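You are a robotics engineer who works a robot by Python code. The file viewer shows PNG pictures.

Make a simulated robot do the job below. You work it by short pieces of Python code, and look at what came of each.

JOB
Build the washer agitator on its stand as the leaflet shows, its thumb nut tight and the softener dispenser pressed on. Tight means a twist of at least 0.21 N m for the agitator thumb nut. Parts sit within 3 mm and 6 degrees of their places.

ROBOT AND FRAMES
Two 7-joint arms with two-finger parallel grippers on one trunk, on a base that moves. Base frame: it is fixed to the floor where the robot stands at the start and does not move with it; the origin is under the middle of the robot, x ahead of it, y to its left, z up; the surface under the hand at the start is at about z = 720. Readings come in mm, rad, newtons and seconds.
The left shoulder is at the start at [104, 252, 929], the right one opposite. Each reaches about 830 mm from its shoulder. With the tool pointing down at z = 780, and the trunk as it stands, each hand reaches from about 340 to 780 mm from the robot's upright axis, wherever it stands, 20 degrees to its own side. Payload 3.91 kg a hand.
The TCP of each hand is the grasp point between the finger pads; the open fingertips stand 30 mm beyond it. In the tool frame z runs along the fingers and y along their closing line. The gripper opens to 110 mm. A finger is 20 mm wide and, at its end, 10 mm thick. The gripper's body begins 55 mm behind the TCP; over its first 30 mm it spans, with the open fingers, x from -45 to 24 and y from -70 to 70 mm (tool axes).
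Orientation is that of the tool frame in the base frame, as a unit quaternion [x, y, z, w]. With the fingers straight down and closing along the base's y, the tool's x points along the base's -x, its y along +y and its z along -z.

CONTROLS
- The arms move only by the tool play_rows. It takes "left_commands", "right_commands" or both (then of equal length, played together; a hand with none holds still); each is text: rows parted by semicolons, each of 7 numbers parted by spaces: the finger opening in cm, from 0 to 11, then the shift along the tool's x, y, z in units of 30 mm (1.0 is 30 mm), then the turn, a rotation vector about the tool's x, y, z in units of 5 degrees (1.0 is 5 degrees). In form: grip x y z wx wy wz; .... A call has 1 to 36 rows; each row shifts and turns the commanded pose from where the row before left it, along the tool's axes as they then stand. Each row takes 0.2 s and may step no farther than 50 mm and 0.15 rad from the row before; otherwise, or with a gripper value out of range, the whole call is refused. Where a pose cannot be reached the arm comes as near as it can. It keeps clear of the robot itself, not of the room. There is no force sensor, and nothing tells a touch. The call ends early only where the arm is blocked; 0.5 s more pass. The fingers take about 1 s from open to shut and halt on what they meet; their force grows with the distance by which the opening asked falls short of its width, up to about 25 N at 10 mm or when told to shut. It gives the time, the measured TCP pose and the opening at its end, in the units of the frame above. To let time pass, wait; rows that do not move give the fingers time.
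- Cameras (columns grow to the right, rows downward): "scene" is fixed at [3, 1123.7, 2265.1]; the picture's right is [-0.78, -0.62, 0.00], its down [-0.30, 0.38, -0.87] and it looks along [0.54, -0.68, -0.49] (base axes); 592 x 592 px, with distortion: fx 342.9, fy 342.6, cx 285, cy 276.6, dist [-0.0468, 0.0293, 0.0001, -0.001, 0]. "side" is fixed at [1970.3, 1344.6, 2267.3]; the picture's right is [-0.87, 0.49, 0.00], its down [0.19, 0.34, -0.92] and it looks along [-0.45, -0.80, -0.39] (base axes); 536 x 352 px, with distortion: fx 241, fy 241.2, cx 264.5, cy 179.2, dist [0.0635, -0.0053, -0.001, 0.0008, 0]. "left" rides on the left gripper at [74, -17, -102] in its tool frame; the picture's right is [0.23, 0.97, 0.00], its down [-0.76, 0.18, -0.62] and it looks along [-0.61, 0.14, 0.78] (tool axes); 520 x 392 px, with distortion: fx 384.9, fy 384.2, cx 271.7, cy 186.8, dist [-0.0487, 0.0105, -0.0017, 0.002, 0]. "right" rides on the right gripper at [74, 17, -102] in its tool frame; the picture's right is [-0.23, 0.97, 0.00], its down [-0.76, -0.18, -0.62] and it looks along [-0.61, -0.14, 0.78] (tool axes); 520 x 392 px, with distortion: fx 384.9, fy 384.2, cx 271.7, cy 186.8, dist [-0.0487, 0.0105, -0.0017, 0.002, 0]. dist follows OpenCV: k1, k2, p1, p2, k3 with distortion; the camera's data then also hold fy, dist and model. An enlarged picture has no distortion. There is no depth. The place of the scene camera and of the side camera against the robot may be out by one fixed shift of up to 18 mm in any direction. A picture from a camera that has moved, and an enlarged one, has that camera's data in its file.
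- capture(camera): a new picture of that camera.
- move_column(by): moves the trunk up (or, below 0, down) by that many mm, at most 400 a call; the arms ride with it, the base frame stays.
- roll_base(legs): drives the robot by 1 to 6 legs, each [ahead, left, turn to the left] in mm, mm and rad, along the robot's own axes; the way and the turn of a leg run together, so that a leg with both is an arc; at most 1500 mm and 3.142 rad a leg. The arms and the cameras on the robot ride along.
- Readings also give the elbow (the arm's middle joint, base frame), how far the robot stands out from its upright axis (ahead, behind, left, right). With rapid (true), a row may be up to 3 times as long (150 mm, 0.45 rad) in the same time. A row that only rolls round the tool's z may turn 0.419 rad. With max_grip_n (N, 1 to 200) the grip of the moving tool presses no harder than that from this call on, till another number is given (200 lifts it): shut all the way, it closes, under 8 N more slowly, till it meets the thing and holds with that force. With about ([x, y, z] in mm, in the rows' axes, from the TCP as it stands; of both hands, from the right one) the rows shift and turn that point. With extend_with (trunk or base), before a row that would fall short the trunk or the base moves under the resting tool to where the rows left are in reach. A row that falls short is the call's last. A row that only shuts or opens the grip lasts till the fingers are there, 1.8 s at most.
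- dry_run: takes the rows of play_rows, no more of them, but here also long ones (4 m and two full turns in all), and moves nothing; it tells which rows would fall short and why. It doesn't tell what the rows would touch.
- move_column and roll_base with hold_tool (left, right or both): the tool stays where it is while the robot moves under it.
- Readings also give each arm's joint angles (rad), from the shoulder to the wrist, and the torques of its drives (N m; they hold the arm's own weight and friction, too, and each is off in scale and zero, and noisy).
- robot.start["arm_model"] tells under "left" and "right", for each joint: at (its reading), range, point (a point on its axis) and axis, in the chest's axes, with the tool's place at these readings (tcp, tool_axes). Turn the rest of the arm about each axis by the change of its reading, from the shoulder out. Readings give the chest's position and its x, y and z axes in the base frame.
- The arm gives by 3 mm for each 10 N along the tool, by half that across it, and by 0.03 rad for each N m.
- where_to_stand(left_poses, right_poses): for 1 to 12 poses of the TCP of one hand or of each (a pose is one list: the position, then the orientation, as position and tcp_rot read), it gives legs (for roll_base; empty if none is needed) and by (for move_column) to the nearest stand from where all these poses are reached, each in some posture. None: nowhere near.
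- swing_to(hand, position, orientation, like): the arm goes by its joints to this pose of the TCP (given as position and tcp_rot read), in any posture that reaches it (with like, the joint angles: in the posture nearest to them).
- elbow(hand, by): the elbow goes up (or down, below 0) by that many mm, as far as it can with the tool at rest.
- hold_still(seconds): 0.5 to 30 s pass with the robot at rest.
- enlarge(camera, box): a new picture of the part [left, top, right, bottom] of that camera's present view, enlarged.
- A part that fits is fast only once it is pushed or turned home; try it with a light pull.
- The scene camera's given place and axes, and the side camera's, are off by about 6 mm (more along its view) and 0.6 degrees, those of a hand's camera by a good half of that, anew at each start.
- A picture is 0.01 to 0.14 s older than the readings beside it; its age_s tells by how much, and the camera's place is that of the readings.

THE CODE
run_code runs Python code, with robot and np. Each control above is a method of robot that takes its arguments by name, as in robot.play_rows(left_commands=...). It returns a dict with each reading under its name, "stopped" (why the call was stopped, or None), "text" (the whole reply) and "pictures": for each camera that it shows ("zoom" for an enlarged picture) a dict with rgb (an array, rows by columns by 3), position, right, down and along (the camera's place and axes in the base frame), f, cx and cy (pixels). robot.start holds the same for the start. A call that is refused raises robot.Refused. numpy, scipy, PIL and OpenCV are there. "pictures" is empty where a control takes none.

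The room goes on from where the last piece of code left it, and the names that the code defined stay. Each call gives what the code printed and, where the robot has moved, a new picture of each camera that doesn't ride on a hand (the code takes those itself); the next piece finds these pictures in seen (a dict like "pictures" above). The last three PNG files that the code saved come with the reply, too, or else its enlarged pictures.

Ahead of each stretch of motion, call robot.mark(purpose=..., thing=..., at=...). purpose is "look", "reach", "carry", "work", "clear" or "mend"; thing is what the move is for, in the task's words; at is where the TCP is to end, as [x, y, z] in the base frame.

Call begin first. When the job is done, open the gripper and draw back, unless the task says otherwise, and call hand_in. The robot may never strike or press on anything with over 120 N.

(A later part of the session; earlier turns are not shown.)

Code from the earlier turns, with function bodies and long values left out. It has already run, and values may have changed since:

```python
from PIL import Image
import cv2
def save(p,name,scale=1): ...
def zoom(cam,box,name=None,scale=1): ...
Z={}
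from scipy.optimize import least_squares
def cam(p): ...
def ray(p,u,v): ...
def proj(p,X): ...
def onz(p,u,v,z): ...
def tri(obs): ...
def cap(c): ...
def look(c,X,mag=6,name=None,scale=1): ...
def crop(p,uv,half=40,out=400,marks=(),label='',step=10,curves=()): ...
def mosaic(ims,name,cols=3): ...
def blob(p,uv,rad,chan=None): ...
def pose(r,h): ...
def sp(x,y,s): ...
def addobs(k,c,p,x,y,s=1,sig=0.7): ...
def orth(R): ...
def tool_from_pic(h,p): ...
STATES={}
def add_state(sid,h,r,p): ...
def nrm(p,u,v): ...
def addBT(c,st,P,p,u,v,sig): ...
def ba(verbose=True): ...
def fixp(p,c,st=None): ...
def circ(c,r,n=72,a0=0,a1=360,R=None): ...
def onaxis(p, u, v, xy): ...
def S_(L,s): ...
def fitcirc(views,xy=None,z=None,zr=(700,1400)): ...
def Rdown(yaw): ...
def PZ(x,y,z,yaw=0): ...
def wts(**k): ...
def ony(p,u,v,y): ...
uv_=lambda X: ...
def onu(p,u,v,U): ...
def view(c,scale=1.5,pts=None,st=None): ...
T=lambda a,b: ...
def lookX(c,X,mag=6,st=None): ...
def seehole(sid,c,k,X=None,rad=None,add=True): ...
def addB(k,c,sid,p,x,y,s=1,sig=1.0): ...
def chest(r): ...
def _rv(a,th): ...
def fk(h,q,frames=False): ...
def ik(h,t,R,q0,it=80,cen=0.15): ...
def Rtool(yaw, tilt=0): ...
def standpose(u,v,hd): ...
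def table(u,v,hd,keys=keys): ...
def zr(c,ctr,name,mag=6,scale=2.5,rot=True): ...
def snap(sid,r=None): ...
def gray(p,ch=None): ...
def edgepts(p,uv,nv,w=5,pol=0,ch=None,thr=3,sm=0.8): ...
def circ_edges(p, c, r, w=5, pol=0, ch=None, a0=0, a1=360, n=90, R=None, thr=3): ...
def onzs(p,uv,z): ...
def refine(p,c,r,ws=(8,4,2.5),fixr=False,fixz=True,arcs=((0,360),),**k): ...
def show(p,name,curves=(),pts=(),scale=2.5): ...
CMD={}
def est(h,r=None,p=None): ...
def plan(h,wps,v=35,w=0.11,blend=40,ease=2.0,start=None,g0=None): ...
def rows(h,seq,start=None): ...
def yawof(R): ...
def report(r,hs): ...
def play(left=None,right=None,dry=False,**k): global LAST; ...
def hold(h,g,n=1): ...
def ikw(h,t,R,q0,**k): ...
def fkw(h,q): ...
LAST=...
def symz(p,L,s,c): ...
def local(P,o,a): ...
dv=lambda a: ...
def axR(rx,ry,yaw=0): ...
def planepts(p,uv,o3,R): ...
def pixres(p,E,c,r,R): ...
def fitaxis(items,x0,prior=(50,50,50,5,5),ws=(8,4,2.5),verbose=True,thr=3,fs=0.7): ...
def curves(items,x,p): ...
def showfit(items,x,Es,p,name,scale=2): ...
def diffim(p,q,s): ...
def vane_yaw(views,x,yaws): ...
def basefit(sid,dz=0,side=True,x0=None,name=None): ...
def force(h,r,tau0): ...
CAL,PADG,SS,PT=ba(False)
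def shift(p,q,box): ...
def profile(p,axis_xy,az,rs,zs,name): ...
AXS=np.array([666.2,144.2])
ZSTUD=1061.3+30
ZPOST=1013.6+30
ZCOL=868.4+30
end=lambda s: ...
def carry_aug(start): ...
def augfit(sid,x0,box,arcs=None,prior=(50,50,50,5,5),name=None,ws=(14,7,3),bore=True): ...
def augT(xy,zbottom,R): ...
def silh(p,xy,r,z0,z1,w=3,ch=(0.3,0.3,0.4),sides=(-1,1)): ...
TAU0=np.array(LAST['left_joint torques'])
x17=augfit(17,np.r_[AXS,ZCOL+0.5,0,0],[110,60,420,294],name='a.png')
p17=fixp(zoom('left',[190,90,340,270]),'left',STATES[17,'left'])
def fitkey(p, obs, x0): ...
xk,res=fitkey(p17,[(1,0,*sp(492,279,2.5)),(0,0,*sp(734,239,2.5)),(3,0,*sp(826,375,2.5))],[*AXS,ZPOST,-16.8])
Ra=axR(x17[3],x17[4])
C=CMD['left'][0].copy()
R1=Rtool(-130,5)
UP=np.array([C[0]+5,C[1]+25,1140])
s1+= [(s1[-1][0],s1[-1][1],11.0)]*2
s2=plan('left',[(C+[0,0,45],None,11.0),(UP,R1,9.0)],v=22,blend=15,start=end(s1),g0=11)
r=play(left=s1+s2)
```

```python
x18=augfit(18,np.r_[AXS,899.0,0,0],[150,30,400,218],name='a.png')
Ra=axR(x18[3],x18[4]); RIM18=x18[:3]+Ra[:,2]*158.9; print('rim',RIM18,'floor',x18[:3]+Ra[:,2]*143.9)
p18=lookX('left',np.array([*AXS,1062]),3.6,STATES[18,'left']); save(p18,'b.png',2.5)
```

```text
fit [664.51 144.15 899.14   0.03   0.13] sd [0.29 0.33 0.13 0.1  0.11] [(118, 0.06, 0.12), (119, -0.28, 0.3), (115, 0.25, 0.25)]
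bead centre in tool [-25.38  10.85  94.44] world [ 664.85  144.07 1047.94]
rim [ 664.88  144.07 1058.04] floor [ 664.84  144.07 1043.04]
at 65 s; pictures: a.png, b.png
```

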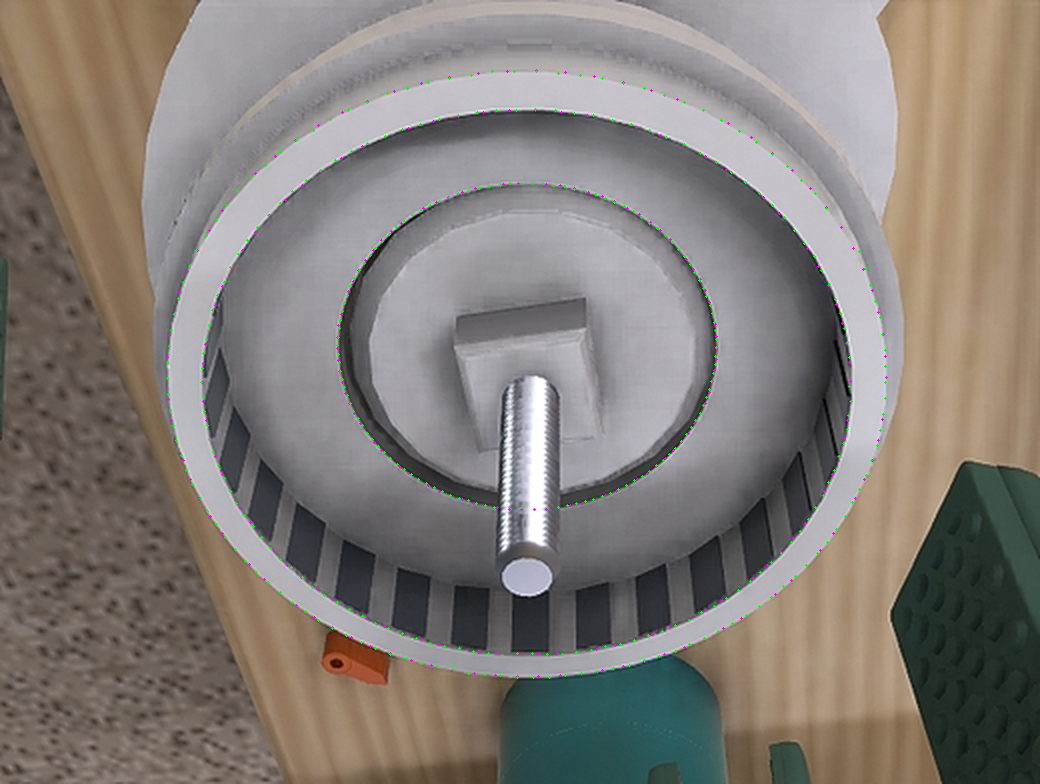

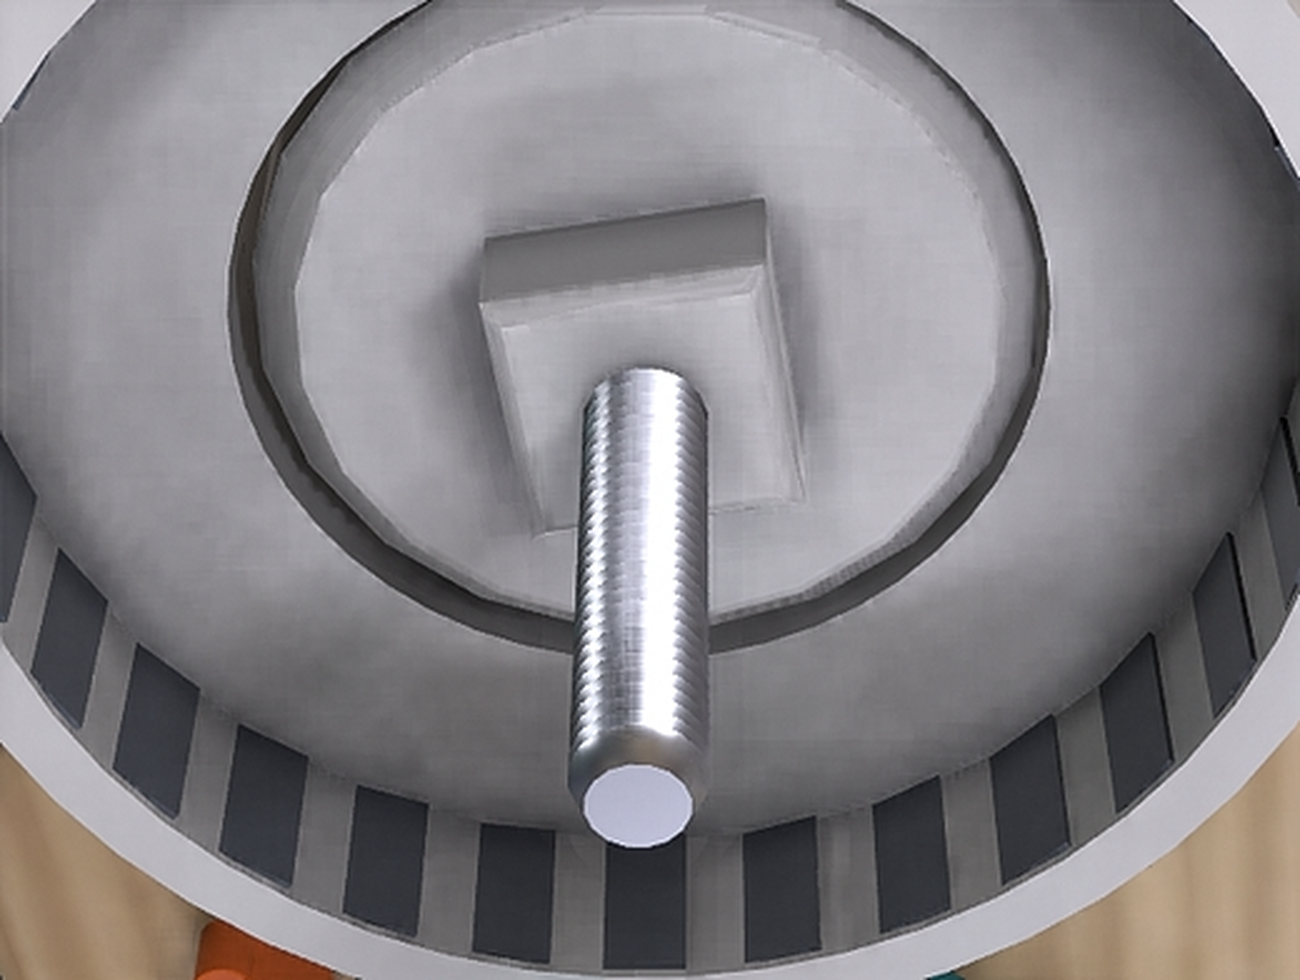

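```python
FL=x18[:3]+Ra[:,2]*143.9
for dz in (0,0.5,1,1.5):
    z=FL[2]+dz
    K=np.array([onz(p18,*sp(*a,2.5),z)[:2] for a in [(484,239),(765,198)]]); e=(K[1]-K[0]); L=np.linalg.norm(e); e/=L; n=np.array([e[1],-e[0]])
    c=K.mean(0)+n*9; 
    if np.linalg.norm(c-FL[:2])>9: c=K.mean(0)-n*9
    pt=fitcirc([(p18,S_([(295,290),(326,188),(388,108),(480,47),(590,13),(708,12),(823,40),(1000,330),(385,545),(480,597),(830,580)],2.5))],z=z)
    s_=onz(p18,*sp(638,805,2.5),z+47.7)
    print(dz,'key',c-RIM18[:2],round(L,2),round(np.degrees(np.arctan2(e[1],e[0])),2),'post',pt[0][:2]-RIM18[:2],pt[1],'stud',s_[:2]-RIM18[:2])
lc=fixp(Z['l_cam'],'left',SS[0,'left']); CX=PT['cam'][:2]; print(PT['cam'],symz(lc,[(319,361),(714,355),(329,643),(703,639)],2,CX)[:3])
Rc1=Rtool(-75.7); Rc2=Rtool(-61.8)
CG=np.array([*CX,PT['cam'][2]-9+30])
s1=plan('left',[([690,300,1135],Rtool(-105),7),([*(CX+[-4,15]),930],Rc1,5),([*(CX+[-2,8]),CG[2]+45],Rc1,4.4)],v=[38,40,25],blend=60)
s2=plan('left',[(CG,)],v=12,start=end(s1),g0=4.4)
s3=plan('left',[([*CX,860],),([690,330,1165],Rc2),([*AXS,1165],),([*AXS,1088],)],v=35,blend=60,start=end(s2),g0=0)
r=play(left=s1+s2+s3,dry=True)
```

```text
0 key [ 0.4  -0.65] 18.17 -16.74 post [ 0.15 -0.84] 23.52 stud [ 0.62 -0.38]
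0.5 key [ 0.55 -0.39] 18.12 -16.74 post [ 0.29 -0.56] 23.45 stud [ 0.82 -0.01]
1 key [ 0.69 -0.13] 18.07 -16.74 post [ 0.44 -0.28] 23.39 stud [1.01 0.36]
1.5 key [0.83 0.13] 18.03 -16.74 post [0.59 0.01] 23.33 stud [1.21 0.74]
[681.33 508.93 741.4 ] (np.float64(736.73), array([28.9 , 29.01, 28.75, 29.06]), array([-120.79,  149.25,  -30.55,   59.25]))
47 rows: left hand would fall short: row 6, 7, 8, 9, 10, 11, 12, 13, 14, 15, 16, 17 (row 6: joint 4 at its end (1 is at the shoulder); short by 20.0 mm and 0.035 rad; another posture of the arm reaches the last pose; with extend_with the robot looks for a place from which the rows are in reach)
at 65 s; pictures: scene, side
```

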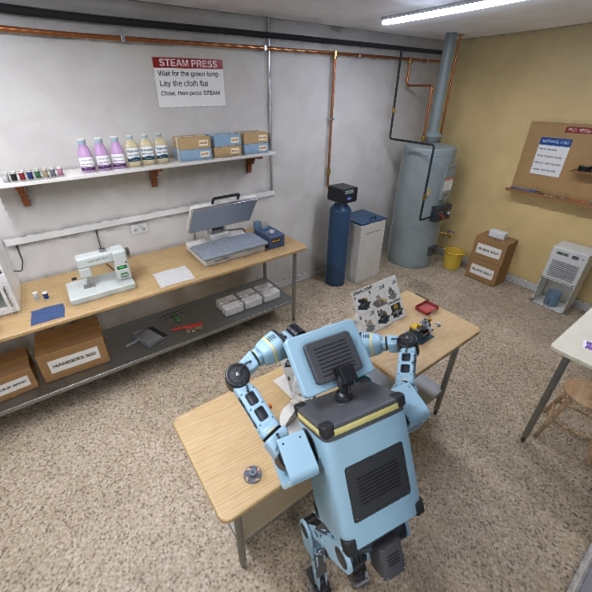

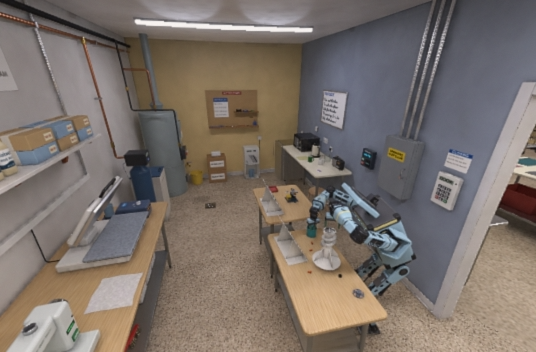

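```python
STUD_OFF=np.array([0.8,0.0])
PREC=np.array([*(CX+[6,0]),CG[2]+30])
s1=plan('left',[([735,300,1125],Rtool(-105),7),([750,470,900],Rc1,5),(PREC,Rc1,4.4)],v=[38,40,25],blend=60)
s2=plan('left',[([*CX,CG[2]+15],),(CG,)],v=12,blend=8,start=end(s1),g0=4.4)
s3=plan('left',[([*CX,CG[2]+25],),([760,450,930],),([725,290,1165],Rc2),([*AXS,1165],),([*AXS,1088],)],v=35,blend=50,start=end(s2),g0=0)
r=play(left=s1+s2+s3,dry=True)
if 'every row' in r['text']:
    robot.mark(purpose='reach',thing='cam (dog carrier)',at=[float(a) for a in CG])
    r=play(left=s1); snap(19)
    mosaic([view('left',1.5,PT),view('right',1.5,PT)],'a.png',2)
```

```text
46 rows: every row is in reach
NOTE ["left joints allow a turn about the tool's z of: [3.316, -2.618]"]
t 69.5 stopped None
left at [686.19 508.71 793.34] err [-1.14 -0.22  0.94] rot err(deg) [-0.07 -0.09 -0.24] yaw -75.9 w 44.1 q [ 2.04  1.41 -2.14  2.46  1.09 -1.21  0.28] tau [ 8.09  0.21  4.19  3.68 -0.2   0.12 -0.1 ]
chest [322.5, 321.6, 1131.9]
at 70 s; pictures: scene, side, a.png
```

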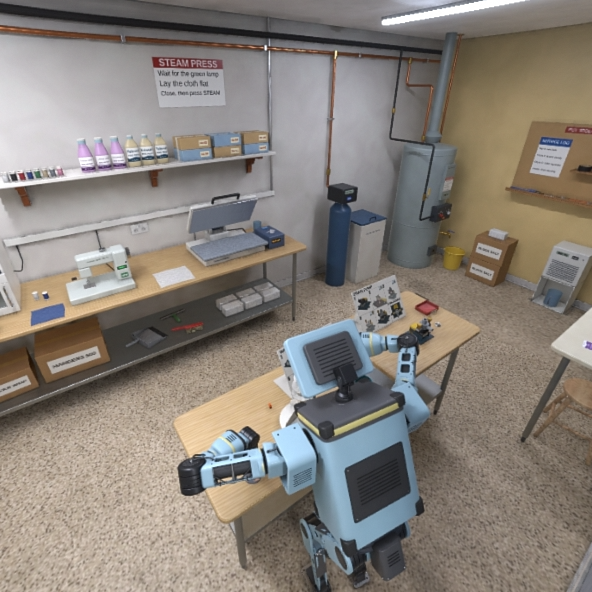

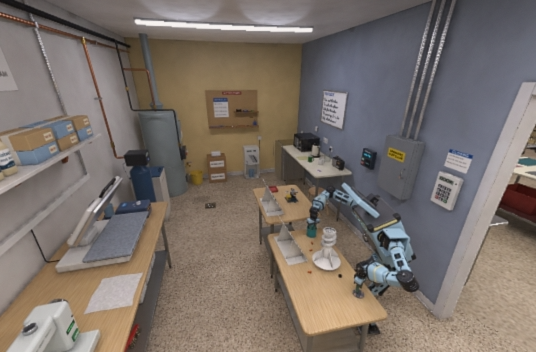

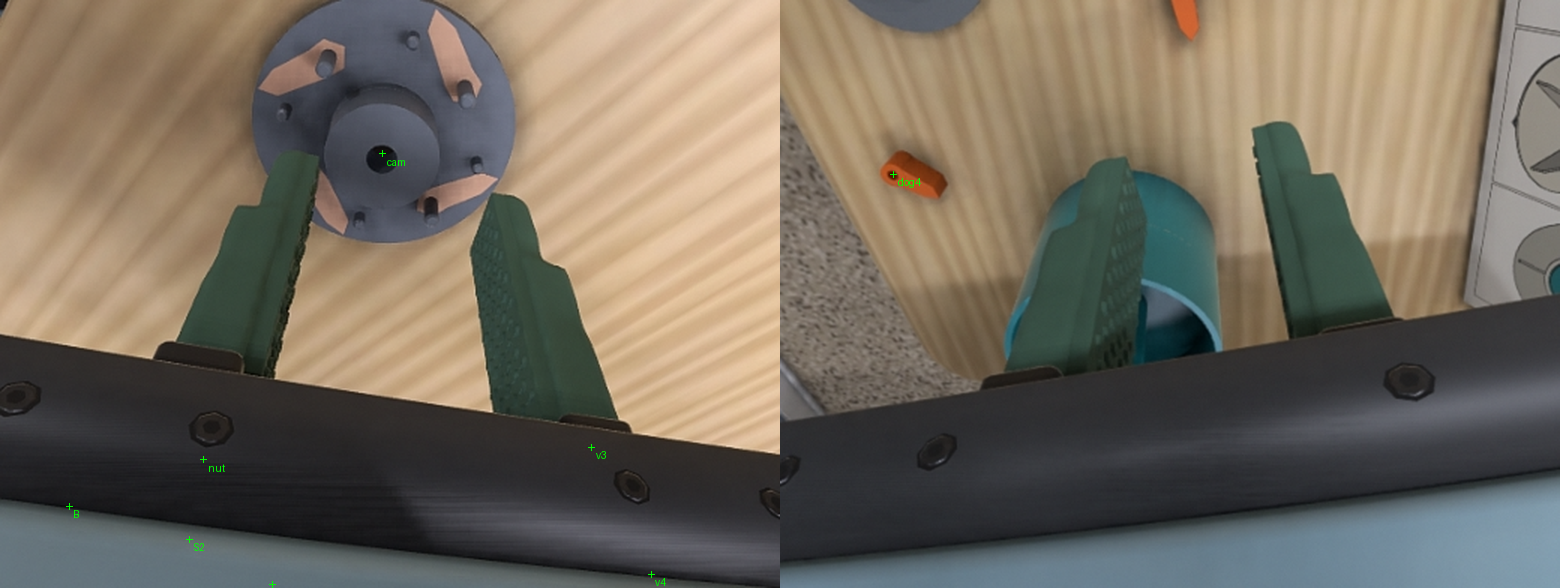

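```python
HUB=21.75; DISC=5.5
def camfit(sid,h,x0,box=None,prior=(50,50,50,5,5),name=None,ws=(12,6,2.5),disc=((0,360),),hub=((0,360),),hole=True,p=None,verbose=True):
    st=STATES[sid,h]
    if p is None:
        p=fixp(zoom(h,box),h,st)
    items=[(p,HUB,16.94,hub,0,None),(p,DISC,41.41,disc,0,None)]
    if hole: items.append((p,HUB,4.55,[(0,360)],1,None))
    x,Es=fitaxis(items,x0,prior=prior,ws=ws,thr=1.5,verbose=verbose)
    if name: showfit(items,x,Es,p,name)
    t,R=st; Ra=axR(x[3],x[4]); 
    if verbose: print('hub top in tool',R.T@(x[:3]+Ra[:,2]*HUB-t),'axis in tool(deg)',np.degrees(R.T@Ra[:,2])[:2])
    return x,p
x19,p19=camfit(19,'left',[CX[0]+0.5,CX[1]-1.5,719.7,0,0],[140,0,370,173],prior=(50,50,50,0.01,0.01),name='a.png')
def unwrap(p,o3,R,half=46,s=10):
    n=int(2*half*s); g=(np.arange(n)+0.5)/s-half; X,Y=np.meshgrid(g,-g)
    uv=proj(p,o3+np.c_[X.ravel(),Y.ravel(),0*X.ravel()]@R.T).astype(np.float32)
    return cv2.remap(p['rgb'].astype(np.uint8),uv[:,0].reshape(n,n),uv[:,1].reshape(n,n),cv2.INTER_CUBIC)
U=unwrap(p19,x19[:3]+[0,0,DISC],axR(0,0,59.3)); Image.fromarray(U).save('b.png')
```

```text
fit [681.36 507.55 719.09   0.     0.  ] sd [0.03 0.06 0.14 0.02 0.01] [(92, -0.05, 0.15), (83, 0.35, 0.55), (120, -0.02, 0.11)]
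hub top in tool [ 1.55 -5.86 51.65] axis in tool(deg) [-0.12  0.13]
at 70 s; pictures: a.png, b.png
```

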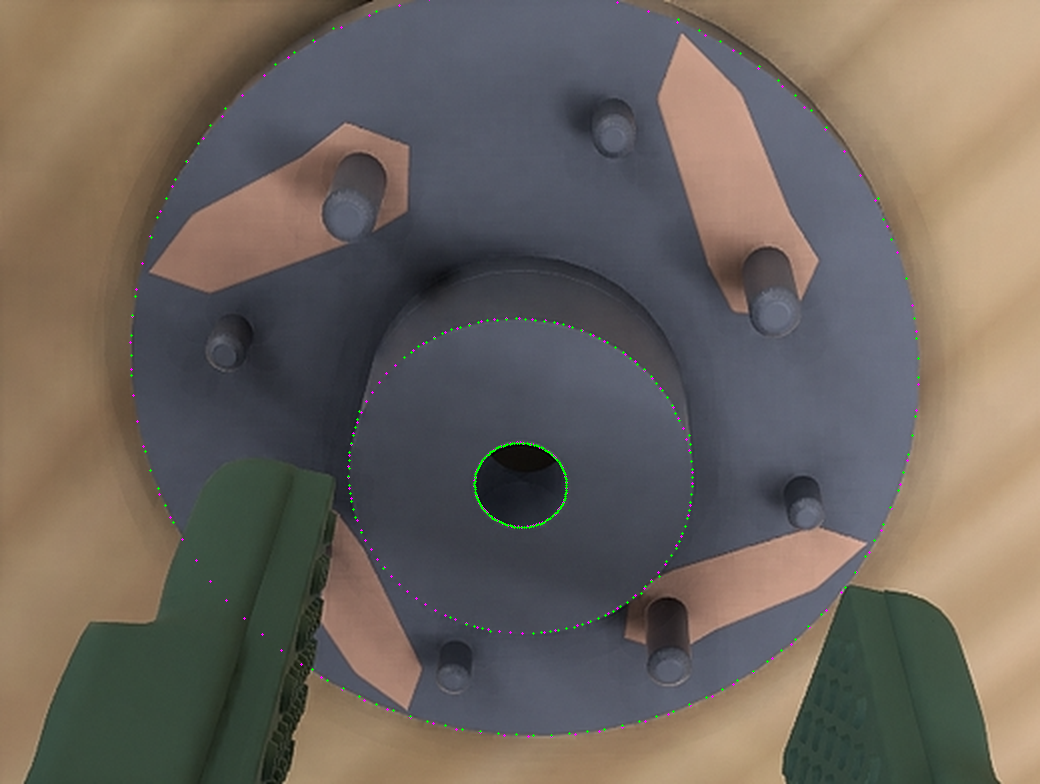

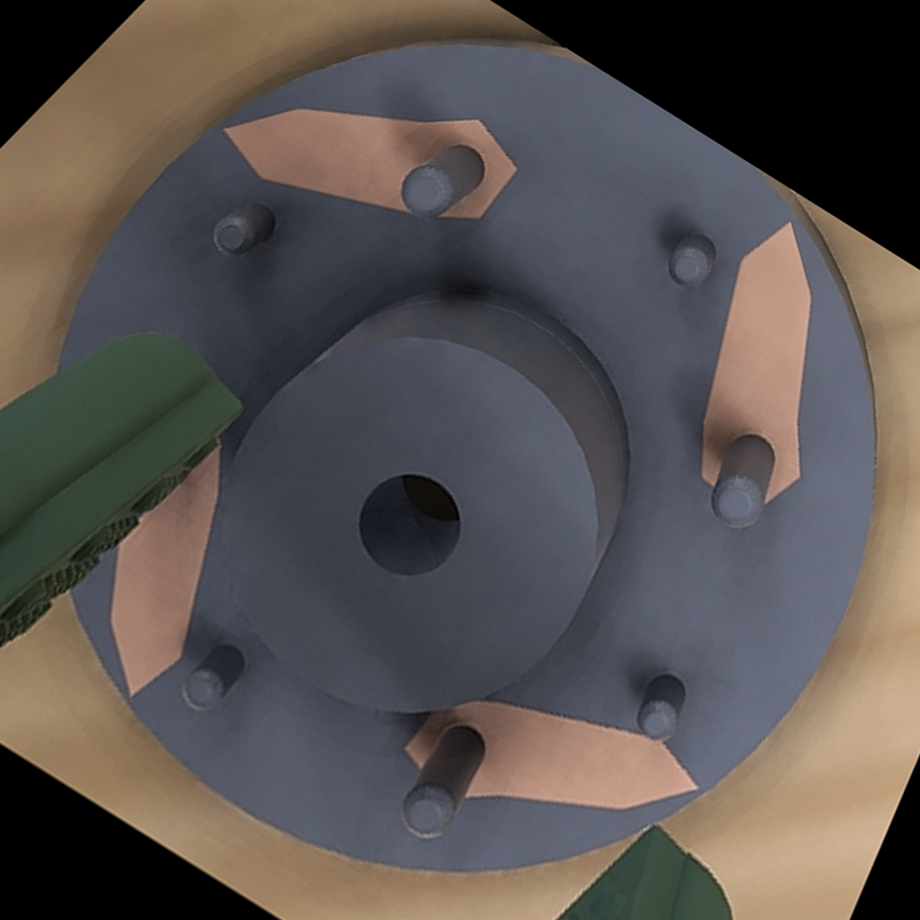

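```python
MARK=np.array([(24.4,3.5),(28.0,20.0),(33.1,23.8),(35.1,16.2),(33.8,3.0)])
def camyaw(p,x,yaw0,ws=(10,4,2)):
    yw=yaw0
    for w in ws:
        Es=[];segs=[]
        for k in range(4):
            for i in (1,2):
                A,B=MARK[i],MARK[i+1]; s=np.linspace(0.15,0.85,8)[:,None]; L=np.c_[A+(B-A)*s,np.full(8,DISC)]
                uv=proj(p,x[:3]+L@axR(x[3],x[4],yw+90*k).T); t=uv[-1]-uv[0]; t/=np.linalg.norm(t)
                E,_=edgepts(p,uv,np.tile([t[1],-t[0]],(8,1)),w,0,[1,0,-1],4)
                if len(E): Es.append(E); segs.append((k,A,B))
        def f(v):
            o=[]
            for E,(k,A,B) in zip(Es,segs):
                R=axR(x[3],x[4],v[0]+90*k); L=planepts(p,E,x[:3]+R[:,2]*DISC,R)[:,:2]; t=(B-A)/np.linalg.norm(B-A); o+=list((L-A)@[t[1],-t[0]])
            return o
        s=least_squares(f,[yw],loss='cauchy',f_scale=0.15); yw=s.x[0]
    return yw,len(s.fun),float(np.median(np.abs(s.fun)))
print(camyaw(p19,x19,59.3))
t,R=STATES[19,'left']; d=x19[:3]+[0,0,HUB+21]-t; print(d)
CG=CMD['left'][0]+d
r=play(left=plan('left',[(CG+[0,0,16],),(CG,)],v=9,blend=6,ease=1.5))
snap(20); x20,p20=camfit(20,'left',x19,[120,20,400,231],prior=(50,50,50,0.01,0.01),name='a.png')
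```

```text
(np.float64(59.35375981021528), 64, 0.09004472670627747)
[ -5.92   0.01 -30.66]
NOTE ["left joints allow a turn about the tool's z of: [3.316, -2.618]"]
t 71.0 stopped None
left at [681.27 507.86 762.43] err [-0.14 -1.08  0.69] rot err(deg) [-0.07 -0.09 -0.24] yaw -75.9 w 44.1 q [ 1.95  1.36 -2.17  2.41  0.99 -1.14  0.34] tau [ 9.1   1.21  4.01  3.48  0.07  0.12 -0.16]
chest [322.4, 321.7, 1131.9]
fit [681.65 507.66 720.58   0.01   0.  ] sd [0.04 0.06 0.12 0.01 0.01] [(102, 0.02, 0.18), (90, 0.41, 0.67), (120, 0.05, 0.12)]
hub top in tool [ 0.84 -0.84 19.93] axis in tool(deg) [-0.17  0.08]
at 71 s; pictures: scene, side, a.png
```

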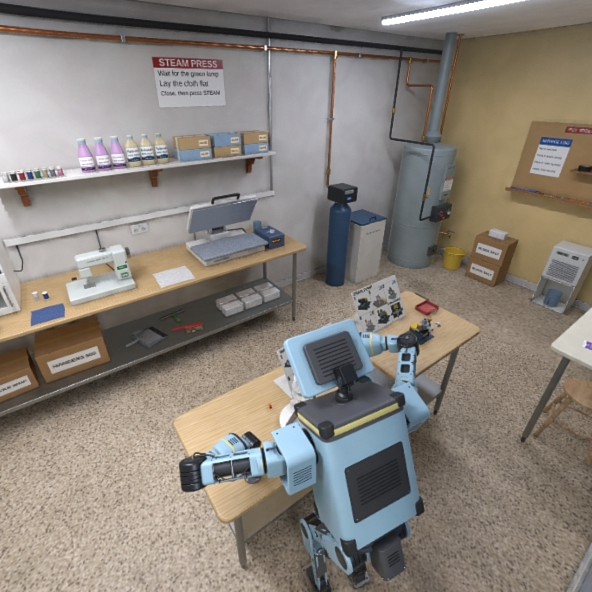

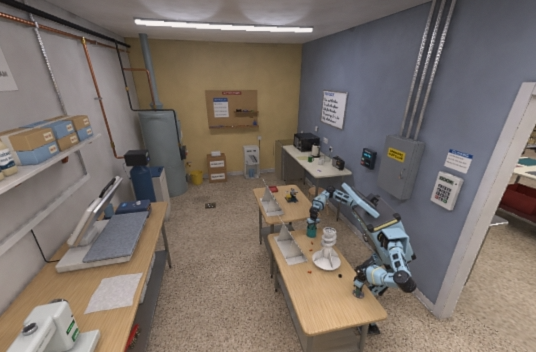

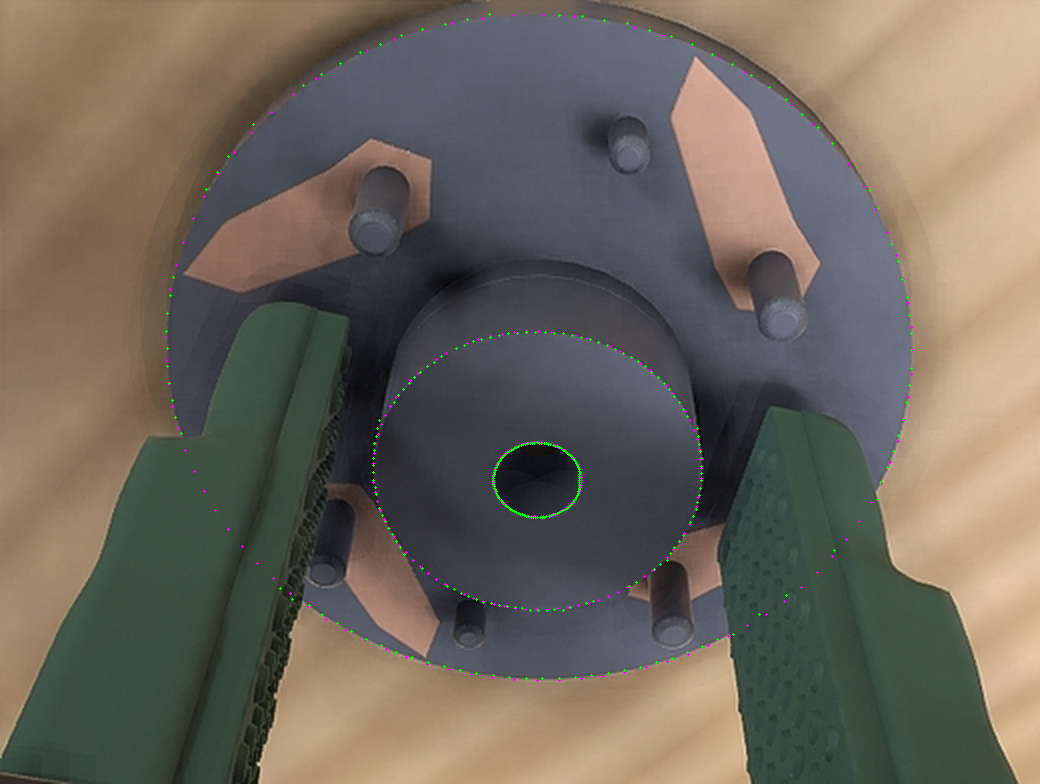

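```python
r=play(left=hold('left',0.0,4))
AXS=np.array([665.8,144.2]); ZST=1091.5
Rc2=Rtool(-75.7+(73.25-59.35))
HOV=np.array([*AXS,ZST+9+41.7])-Rc2@np.array([0.84,0,0])
robot.mark(purpose='carry',thing='cam (dog carrier)',at=[float(HOV[0]),float(HOV[1]),1086.0])
C=CMD['left'][0].copy()
sl=plan('left',[(C+[0,0,25],),([760,450,930],),([725,290,1160],Rc2),([HOV[0],HOV[1],1160],),(HOV,)],v=[12,35,38,30,10],blend=45,ease=2.5)
r=play(left=sl)
snap(21); t,R=STATES[21,'left']
x21,p21=camfit(21,'left',np.r_[t+R@[0.84,0,19.93+HUB],0,0],[120,20,400,231],name='a.png')
print(camyaw(p21,x21,73.25))
view('left',2).save('b.png')
ps=lookX('side',np.array([*AXS,1080]),6); save(ps,'c.png',2.5)
```

```text
NOTE ["left joints allow a turn about the tool's z of: [3.316, -2.618]"]
t 72.2 stopped None
left at [681.14 507.83 762.42] err [-0.27 -1.12  0.68] rot err(deg) [-0.07 -0.09 -0.24] yaw -75.9 w 33.0 q [ 1.95  1.36 -2.17  2.41  0.99 -1.14  0.34] tau [ 8.67  1.04  3.73  3.92  0.    0.13 -0.13]
chest [322.5, 321.6, 1131.9]
NOTE ["left joints allow a turn about the tool's z of: [3.84, -2.443]"]
t 77.3 stopped None
left at [ 666.92  141.07 1142.31] err [ 0.72 -2.39  0.11] rot err(deg) [ 0.2  -0.12  0.05] yaw -61.8 w 33.0 q [ 2.61  0.2  -1.62  1.57  2.11 -1.64  0.76] tau [19.51  1.54  5.62 -1.66 -0.04  0.19 -0.06]
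chest [322.6, 320.5, 1133.4]
fit [ 667.83  142.21 1100.04    0.47    0.27] sd [0.07 0.06 0.1  0.11 0.12] [(106, -0.11, 0.17), (92, 0.17, 0.34), (112, -0.01, 0.12)]
hub top in tool [ 0.77 -0.08 19.99] axis in tool(deg) [-0.44  0.25]
(np.float64(73.58283955497713), 59, 0.04606865360787576)
at 77 s; pictures: scene, side, a.png, b.png, c.png
```

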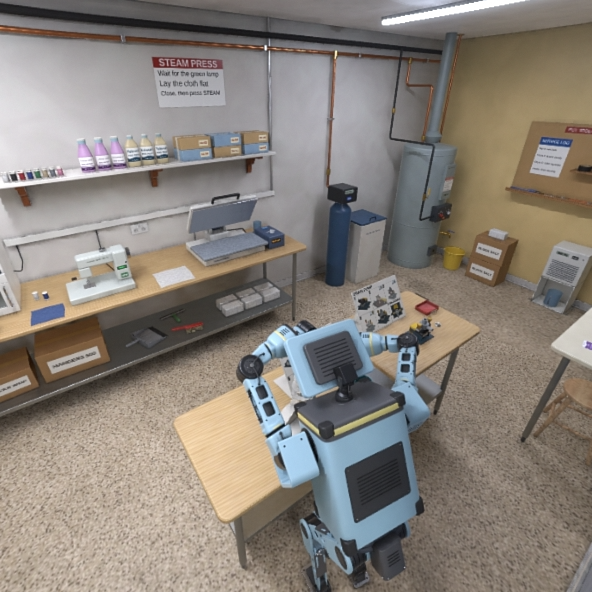

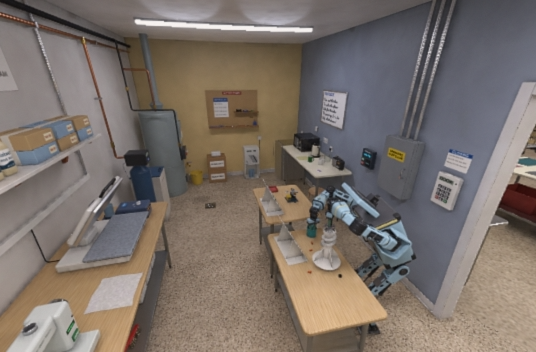

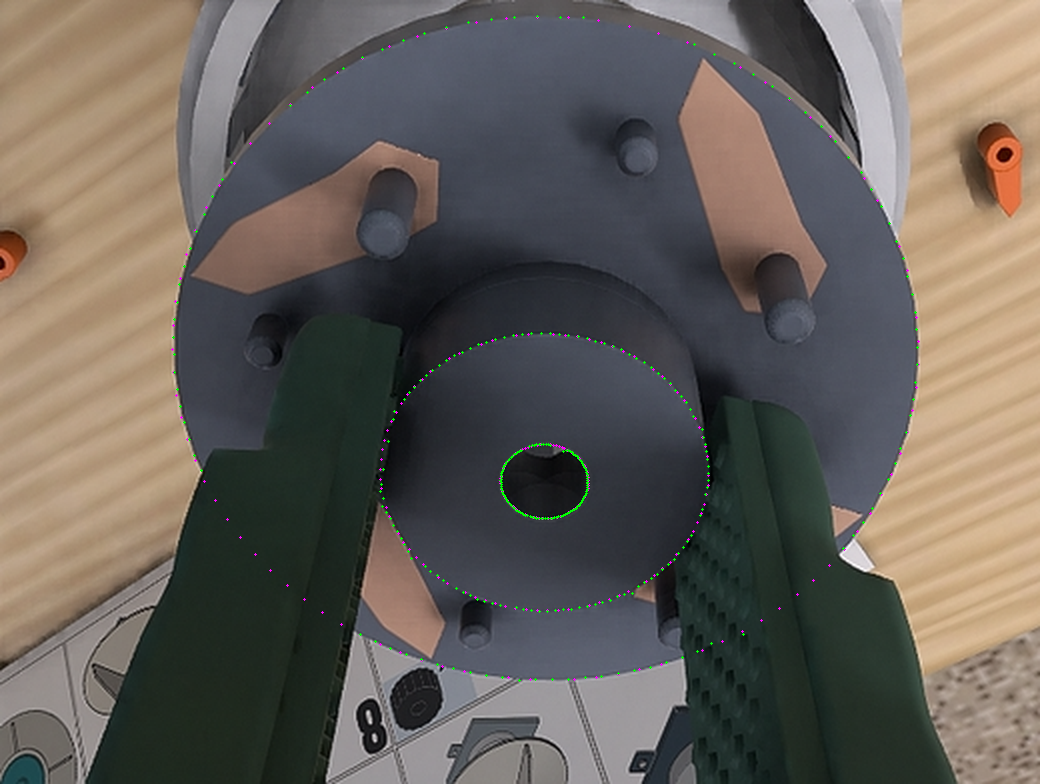

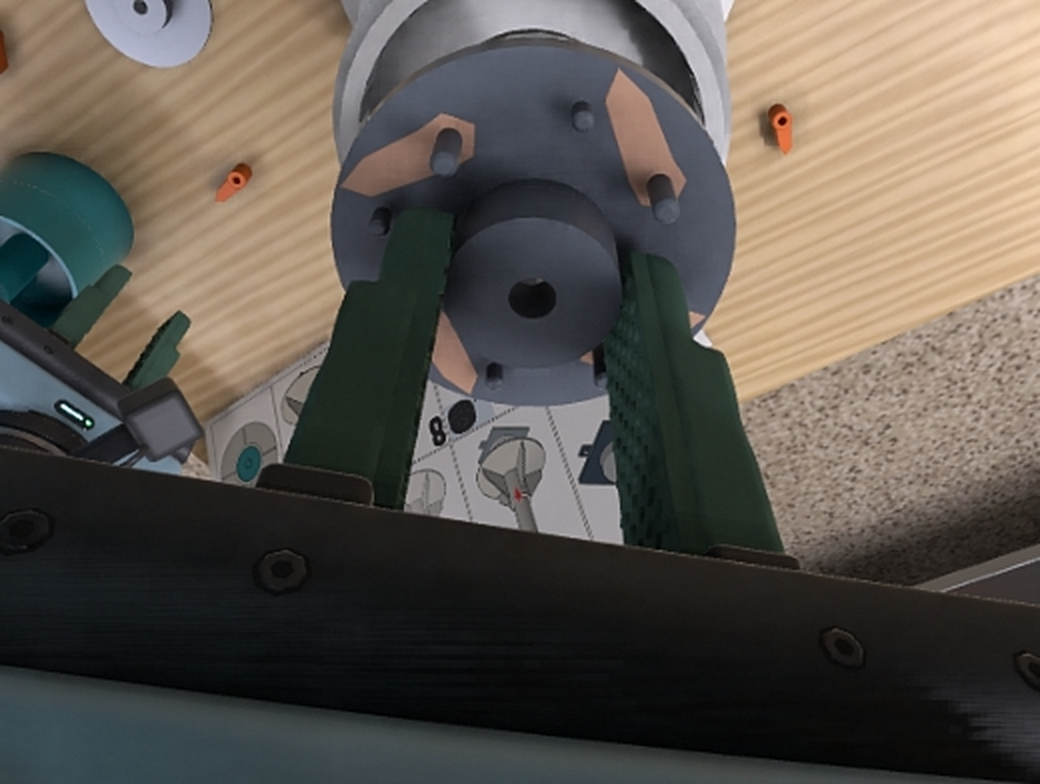

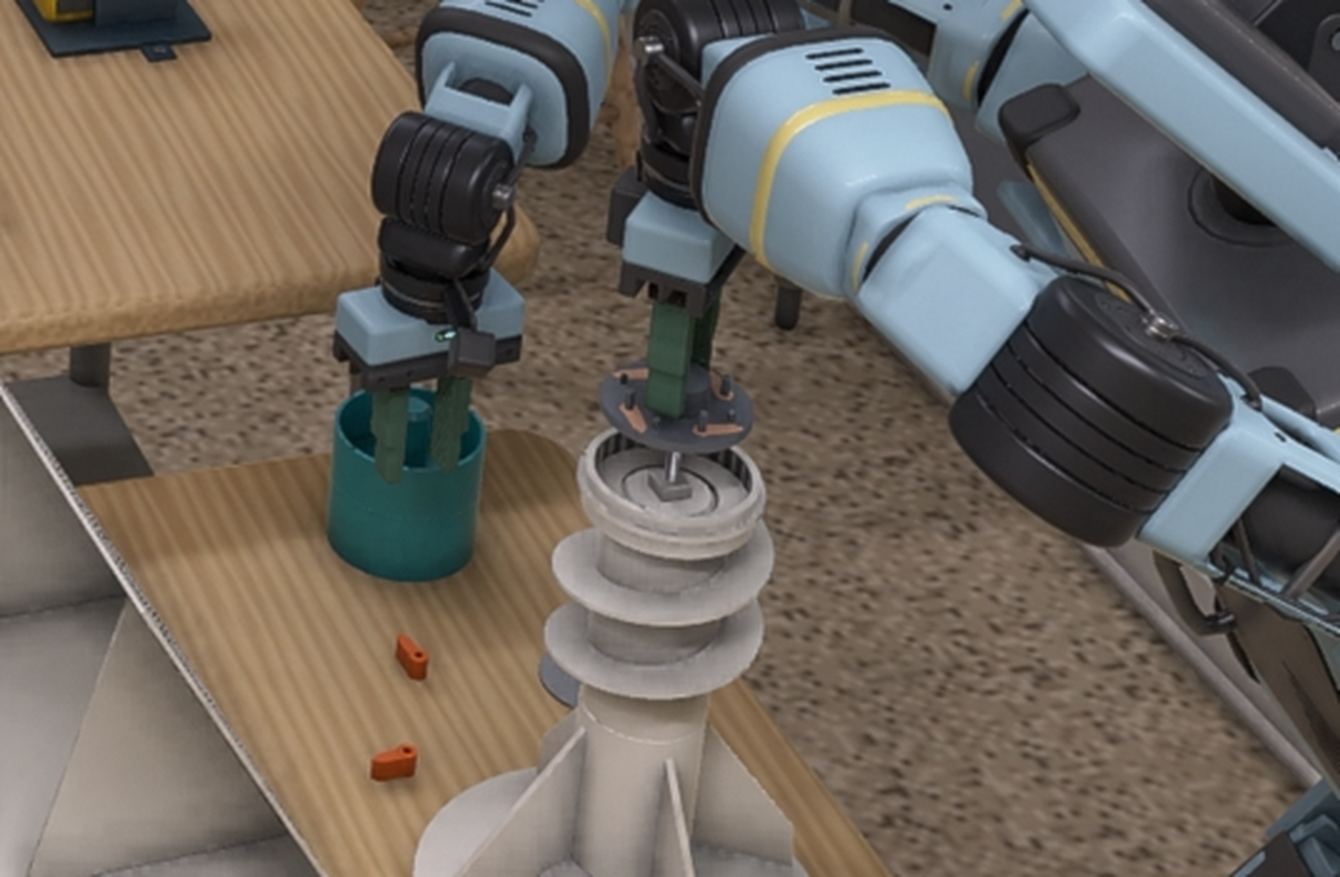

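```python
def rimfit(p,x0,arcs,name=None,ws=(12,6,2.5),bead=False,prior=(50,50,50,0.01,0.01),verbose=True):
    items=[(p,0,48.03,arcs,0,None),(p,0,43.3,arcs,1,None)]
    x,Es=fitaxis(items,np.r_[x0,0,0],prior=prior,ws=ws,thr=1.5,verbose=verbose)
    if name: showfit(items,x,Es,p,name)
    return x[:3]
pr=fixp(zoom('left',[150,0,385,120]),'left',STATES[21,'left'])
yw=-61.8
rim=rimfit(pr,[665,144.1,1058.2],[(yw-180,yw-75),(yw+75,yw+180)],'a.png')
stud=rim[:2]+STUD_OFF; hole=x21[:3]+axR(x21[3],x21[4])[:,2]*8
print('stud',stud,'hole',hole,'corr',stud-hole[:2])
print('side view: rim',refine(ps,rim,48,ws=(2,1.5),arcs=[(-40,140)])[:2],'disc',refine(ps,x21[:3]+[0,0,DISC],41.4,ws=(3,2),arcs=[(-80,-10),(110,160)],fixr=True)[:2])
```

```text
fit [ 665.86  143.47 1058.69   -0.      0.  ] sd [0.04 0.05 0.27 0.01 0.01] [(46, 0.45, 0.51), (55, -0.23, 0.24)]
stud [666.66 143.47] hole [ 667.86  142.15 1108.04] corr [-1.2   1.32]
side view: rim (array([ 666.93,  145.52, 1058.69]), 46.8509080003127) disc (array([ 669.89,  146.03, 1105.54]), 41.4)
at 77 s; pictures: a.png
```

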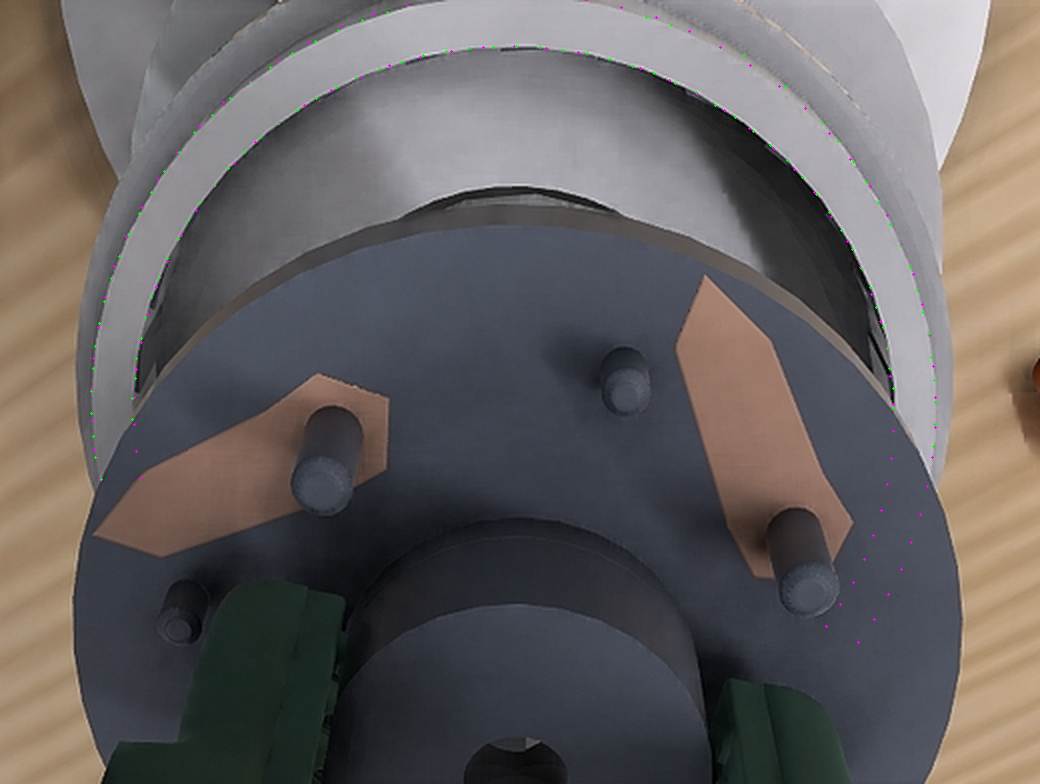

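```python
TAU0=np.array(LAST['left_joint torques']); E0=est('left')[0]-CMD['left'][0]
C=CMD['left'][0]+[-1.2,1.3,0]; Rc3=Rtool(yawof(CMD['left'][1])-0.3)
r=play(left=plan('left',[(C-[0,0,8],Rc3),(C-[0,0,24],)],v=4,blend=3,ease=1))
F=force('left',r,TAU0); print(F[:2]); e=est('left')[0]-CMD['left'][0]-E0
if e[2]<3 and F[1]>-5:
    r=play(left=plan('left',[(C-[0,0,45],)],v=7,ease=1)); print(force('left',r,TAU0)[:2])
snap(22); t,R=STATES[22,'left']
x22,p22=camfit(22,'left',np.r_[t+R@[0.8,0,20+HUB],0,0],[100,0,420,241],name='a.png',hole=False)
print(camyaw(p22,x22,73.25))
rim=rimfit(p22,[665.5,144,1058.5],[(yw-180,yw-60),(yw+100,yw+180)]); print('cam-rim',x22[:3]-rim)
```

```text
NOTE ["left joints allow a turn about the tool's z of: [3.84, -2.443]"]
t 79.3 stopped None
left at [ 665.96  144.42 1118.83] err [ 0.96 -0.34  0.63] rot err(deg) [ 0.2  -0.12  0.25] yaw -61.8 w 33.0 q [ 2.58  0.22 -1.64  1.62  2.08 -1.6   0.79] tau [19.04  2.06  5.59 -1.98 -0.19  0.18 -0.12]
chest [322.6, 320.6, 1133.4]
(array([ 1.26, -0.27, -0.41]), np.float64(-0.26479753077461105))
NOTE ["left joints allow a turn about the tool's z of: [3.84, -2.443]"]
t 80.8 stopped None
left at [ 665.94  144.08 1096.92] err [ 0.95 -0.68 -0.28] rot err(deg) [ 0.2  -0.12  0.25] yaw -61.8 w 33.0 q [ 2.55  0.22 -1.66  1.66  2.05 -1.55  0.8 ] tau [19.61  2.16  5.91 -1.58 -0.08  0.1  -0.15]
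chest [323.0, 321.4, 1133.7]
(array([0.29, 1.16, 0.86]), np.float64(0.7187108048180456))
fit [ 666.36  144.86 1055.3     0.37   -0.09] sd [0.06 0.08 0.12 0.18 0.15] [(104, 0.16, 0.21), (88, -0.09, 0.26)]
hub top in tool [ 0.92 -0.12 19.73] axis in tool(deg) [-0.13 -0.09]
(np.float64(73.43919957390482), 60, 0.14148627864175795)
fit [ 665.58  143.91 1058.55   -0.      0.  ] sd [0.05 0.06 0.22 0.01 0.01] [(61, 0.49, 0.52), (66, -0.37, 0.37)]
cam-rim [ 0.78  0.96 -3.25]
at 81 s; pictures: scene, side, a.png
```

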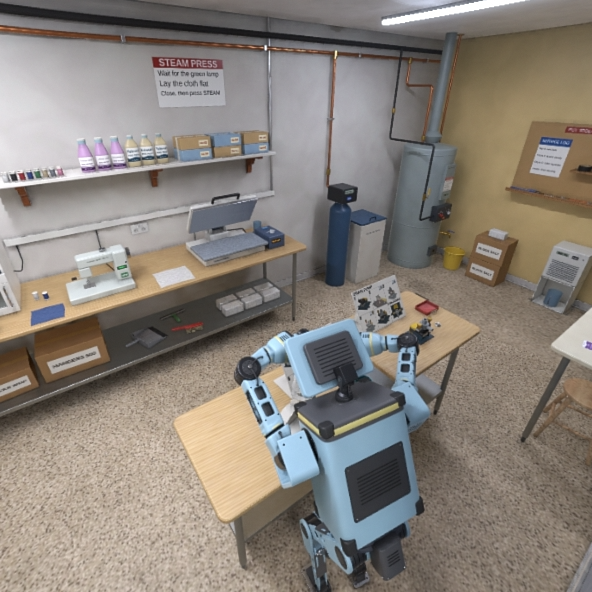

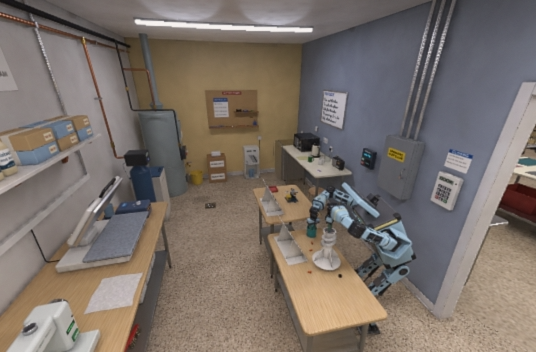

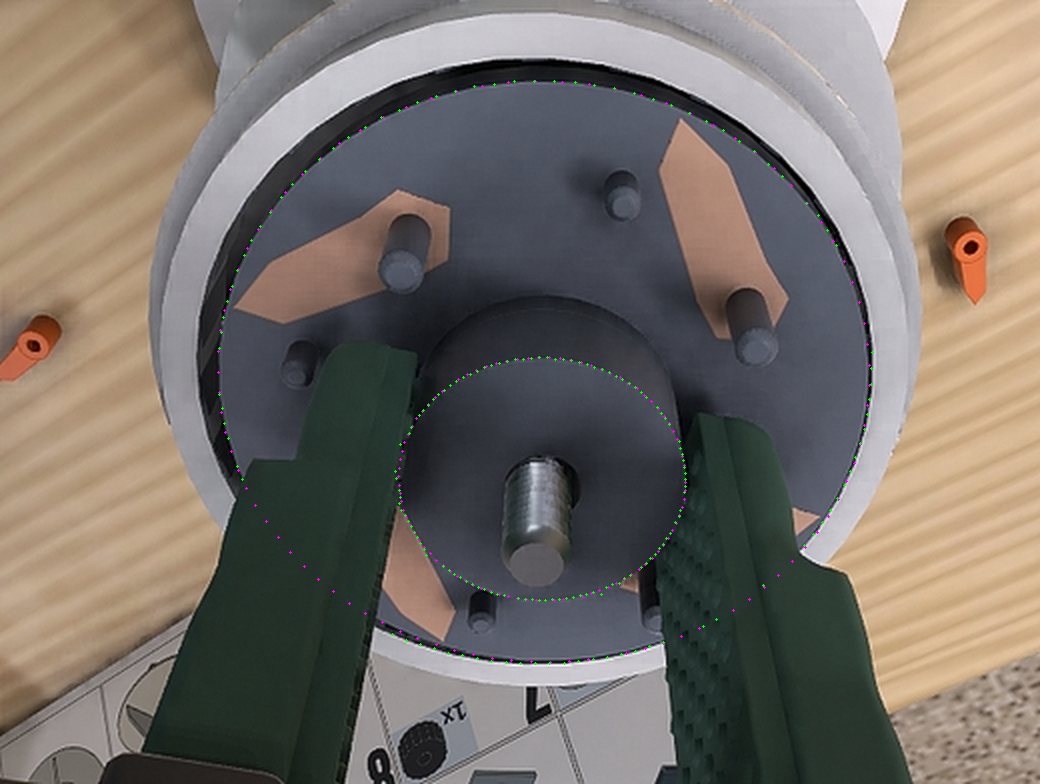

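```python
TAU0=np.array(LAST['left_joint torques'])
r=play(left=plan('left',[(CMD['left'][0]+[-0.3,-0.5,-14],)],v=3,ease=1)); print(force('left',r,TAU0)[:2])
snap(23); t,R=STATES[23,'left']
x23,p23=camfit(23,'left',np.r_[t+R@[0.8,0,20+HUB],0,0],[80,0,440,271],name='a.png',hole=False,disc=[(yw-110,yw+110)])
print(camyaw(p23,x23,73.25))
rim=rimfit(p23,[665.5,144,1058.5],[(yw-180,yw-110),(yw+100,yw+180),(yw-20,yw+20)]); print('cam-rim',x23[:3]-rim)
```

```text
NOTE ["left joints allow a turn about the tool's z of: [3.84, -2.443]"]
t 82.1 stopped None
left at [ 665.64  143.68 1087.86] err [ 0.94 -0.58  4.66] rot err(deg) [0.16 0.04 0.25] yaw -61.8 w 33.0 q [ 2.53  0.22 -1.67  1.67  2.03 -1.54  0.81] tau [15.05  0.28  3.58 -1.07 -0.39  0.41 -0.22]
chest [322.6, 321.7, 1133.8]
(array([  0.38,  -4.46, -11.09]), np.float64(-10.286327193217861))
fit [ 666.11  144.73 1046.58    0.58    0.19] sd [0.17 0.23 0.34 0.27 0.24] [(106, -0.01, 0.21), (40, -0.02, 0.41)]
hub top in tool [ 1.12 -0.17 19.38] axis in tool(deg) [-0.58  0.05]
(np.float64(73.52894159961858), 59, 0.057102369741603425)
fit [ 666.   143.8 1059.    -0.    -0. ] sd [0.06 0.05 0.13 0.01 0.01] [(60, 0.3, 0.31), (62, -0.3, 0.3)]
cam-rim [  0.11   0.93 -12.42]
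at 82 s; pictures: scene, side, a.png
```

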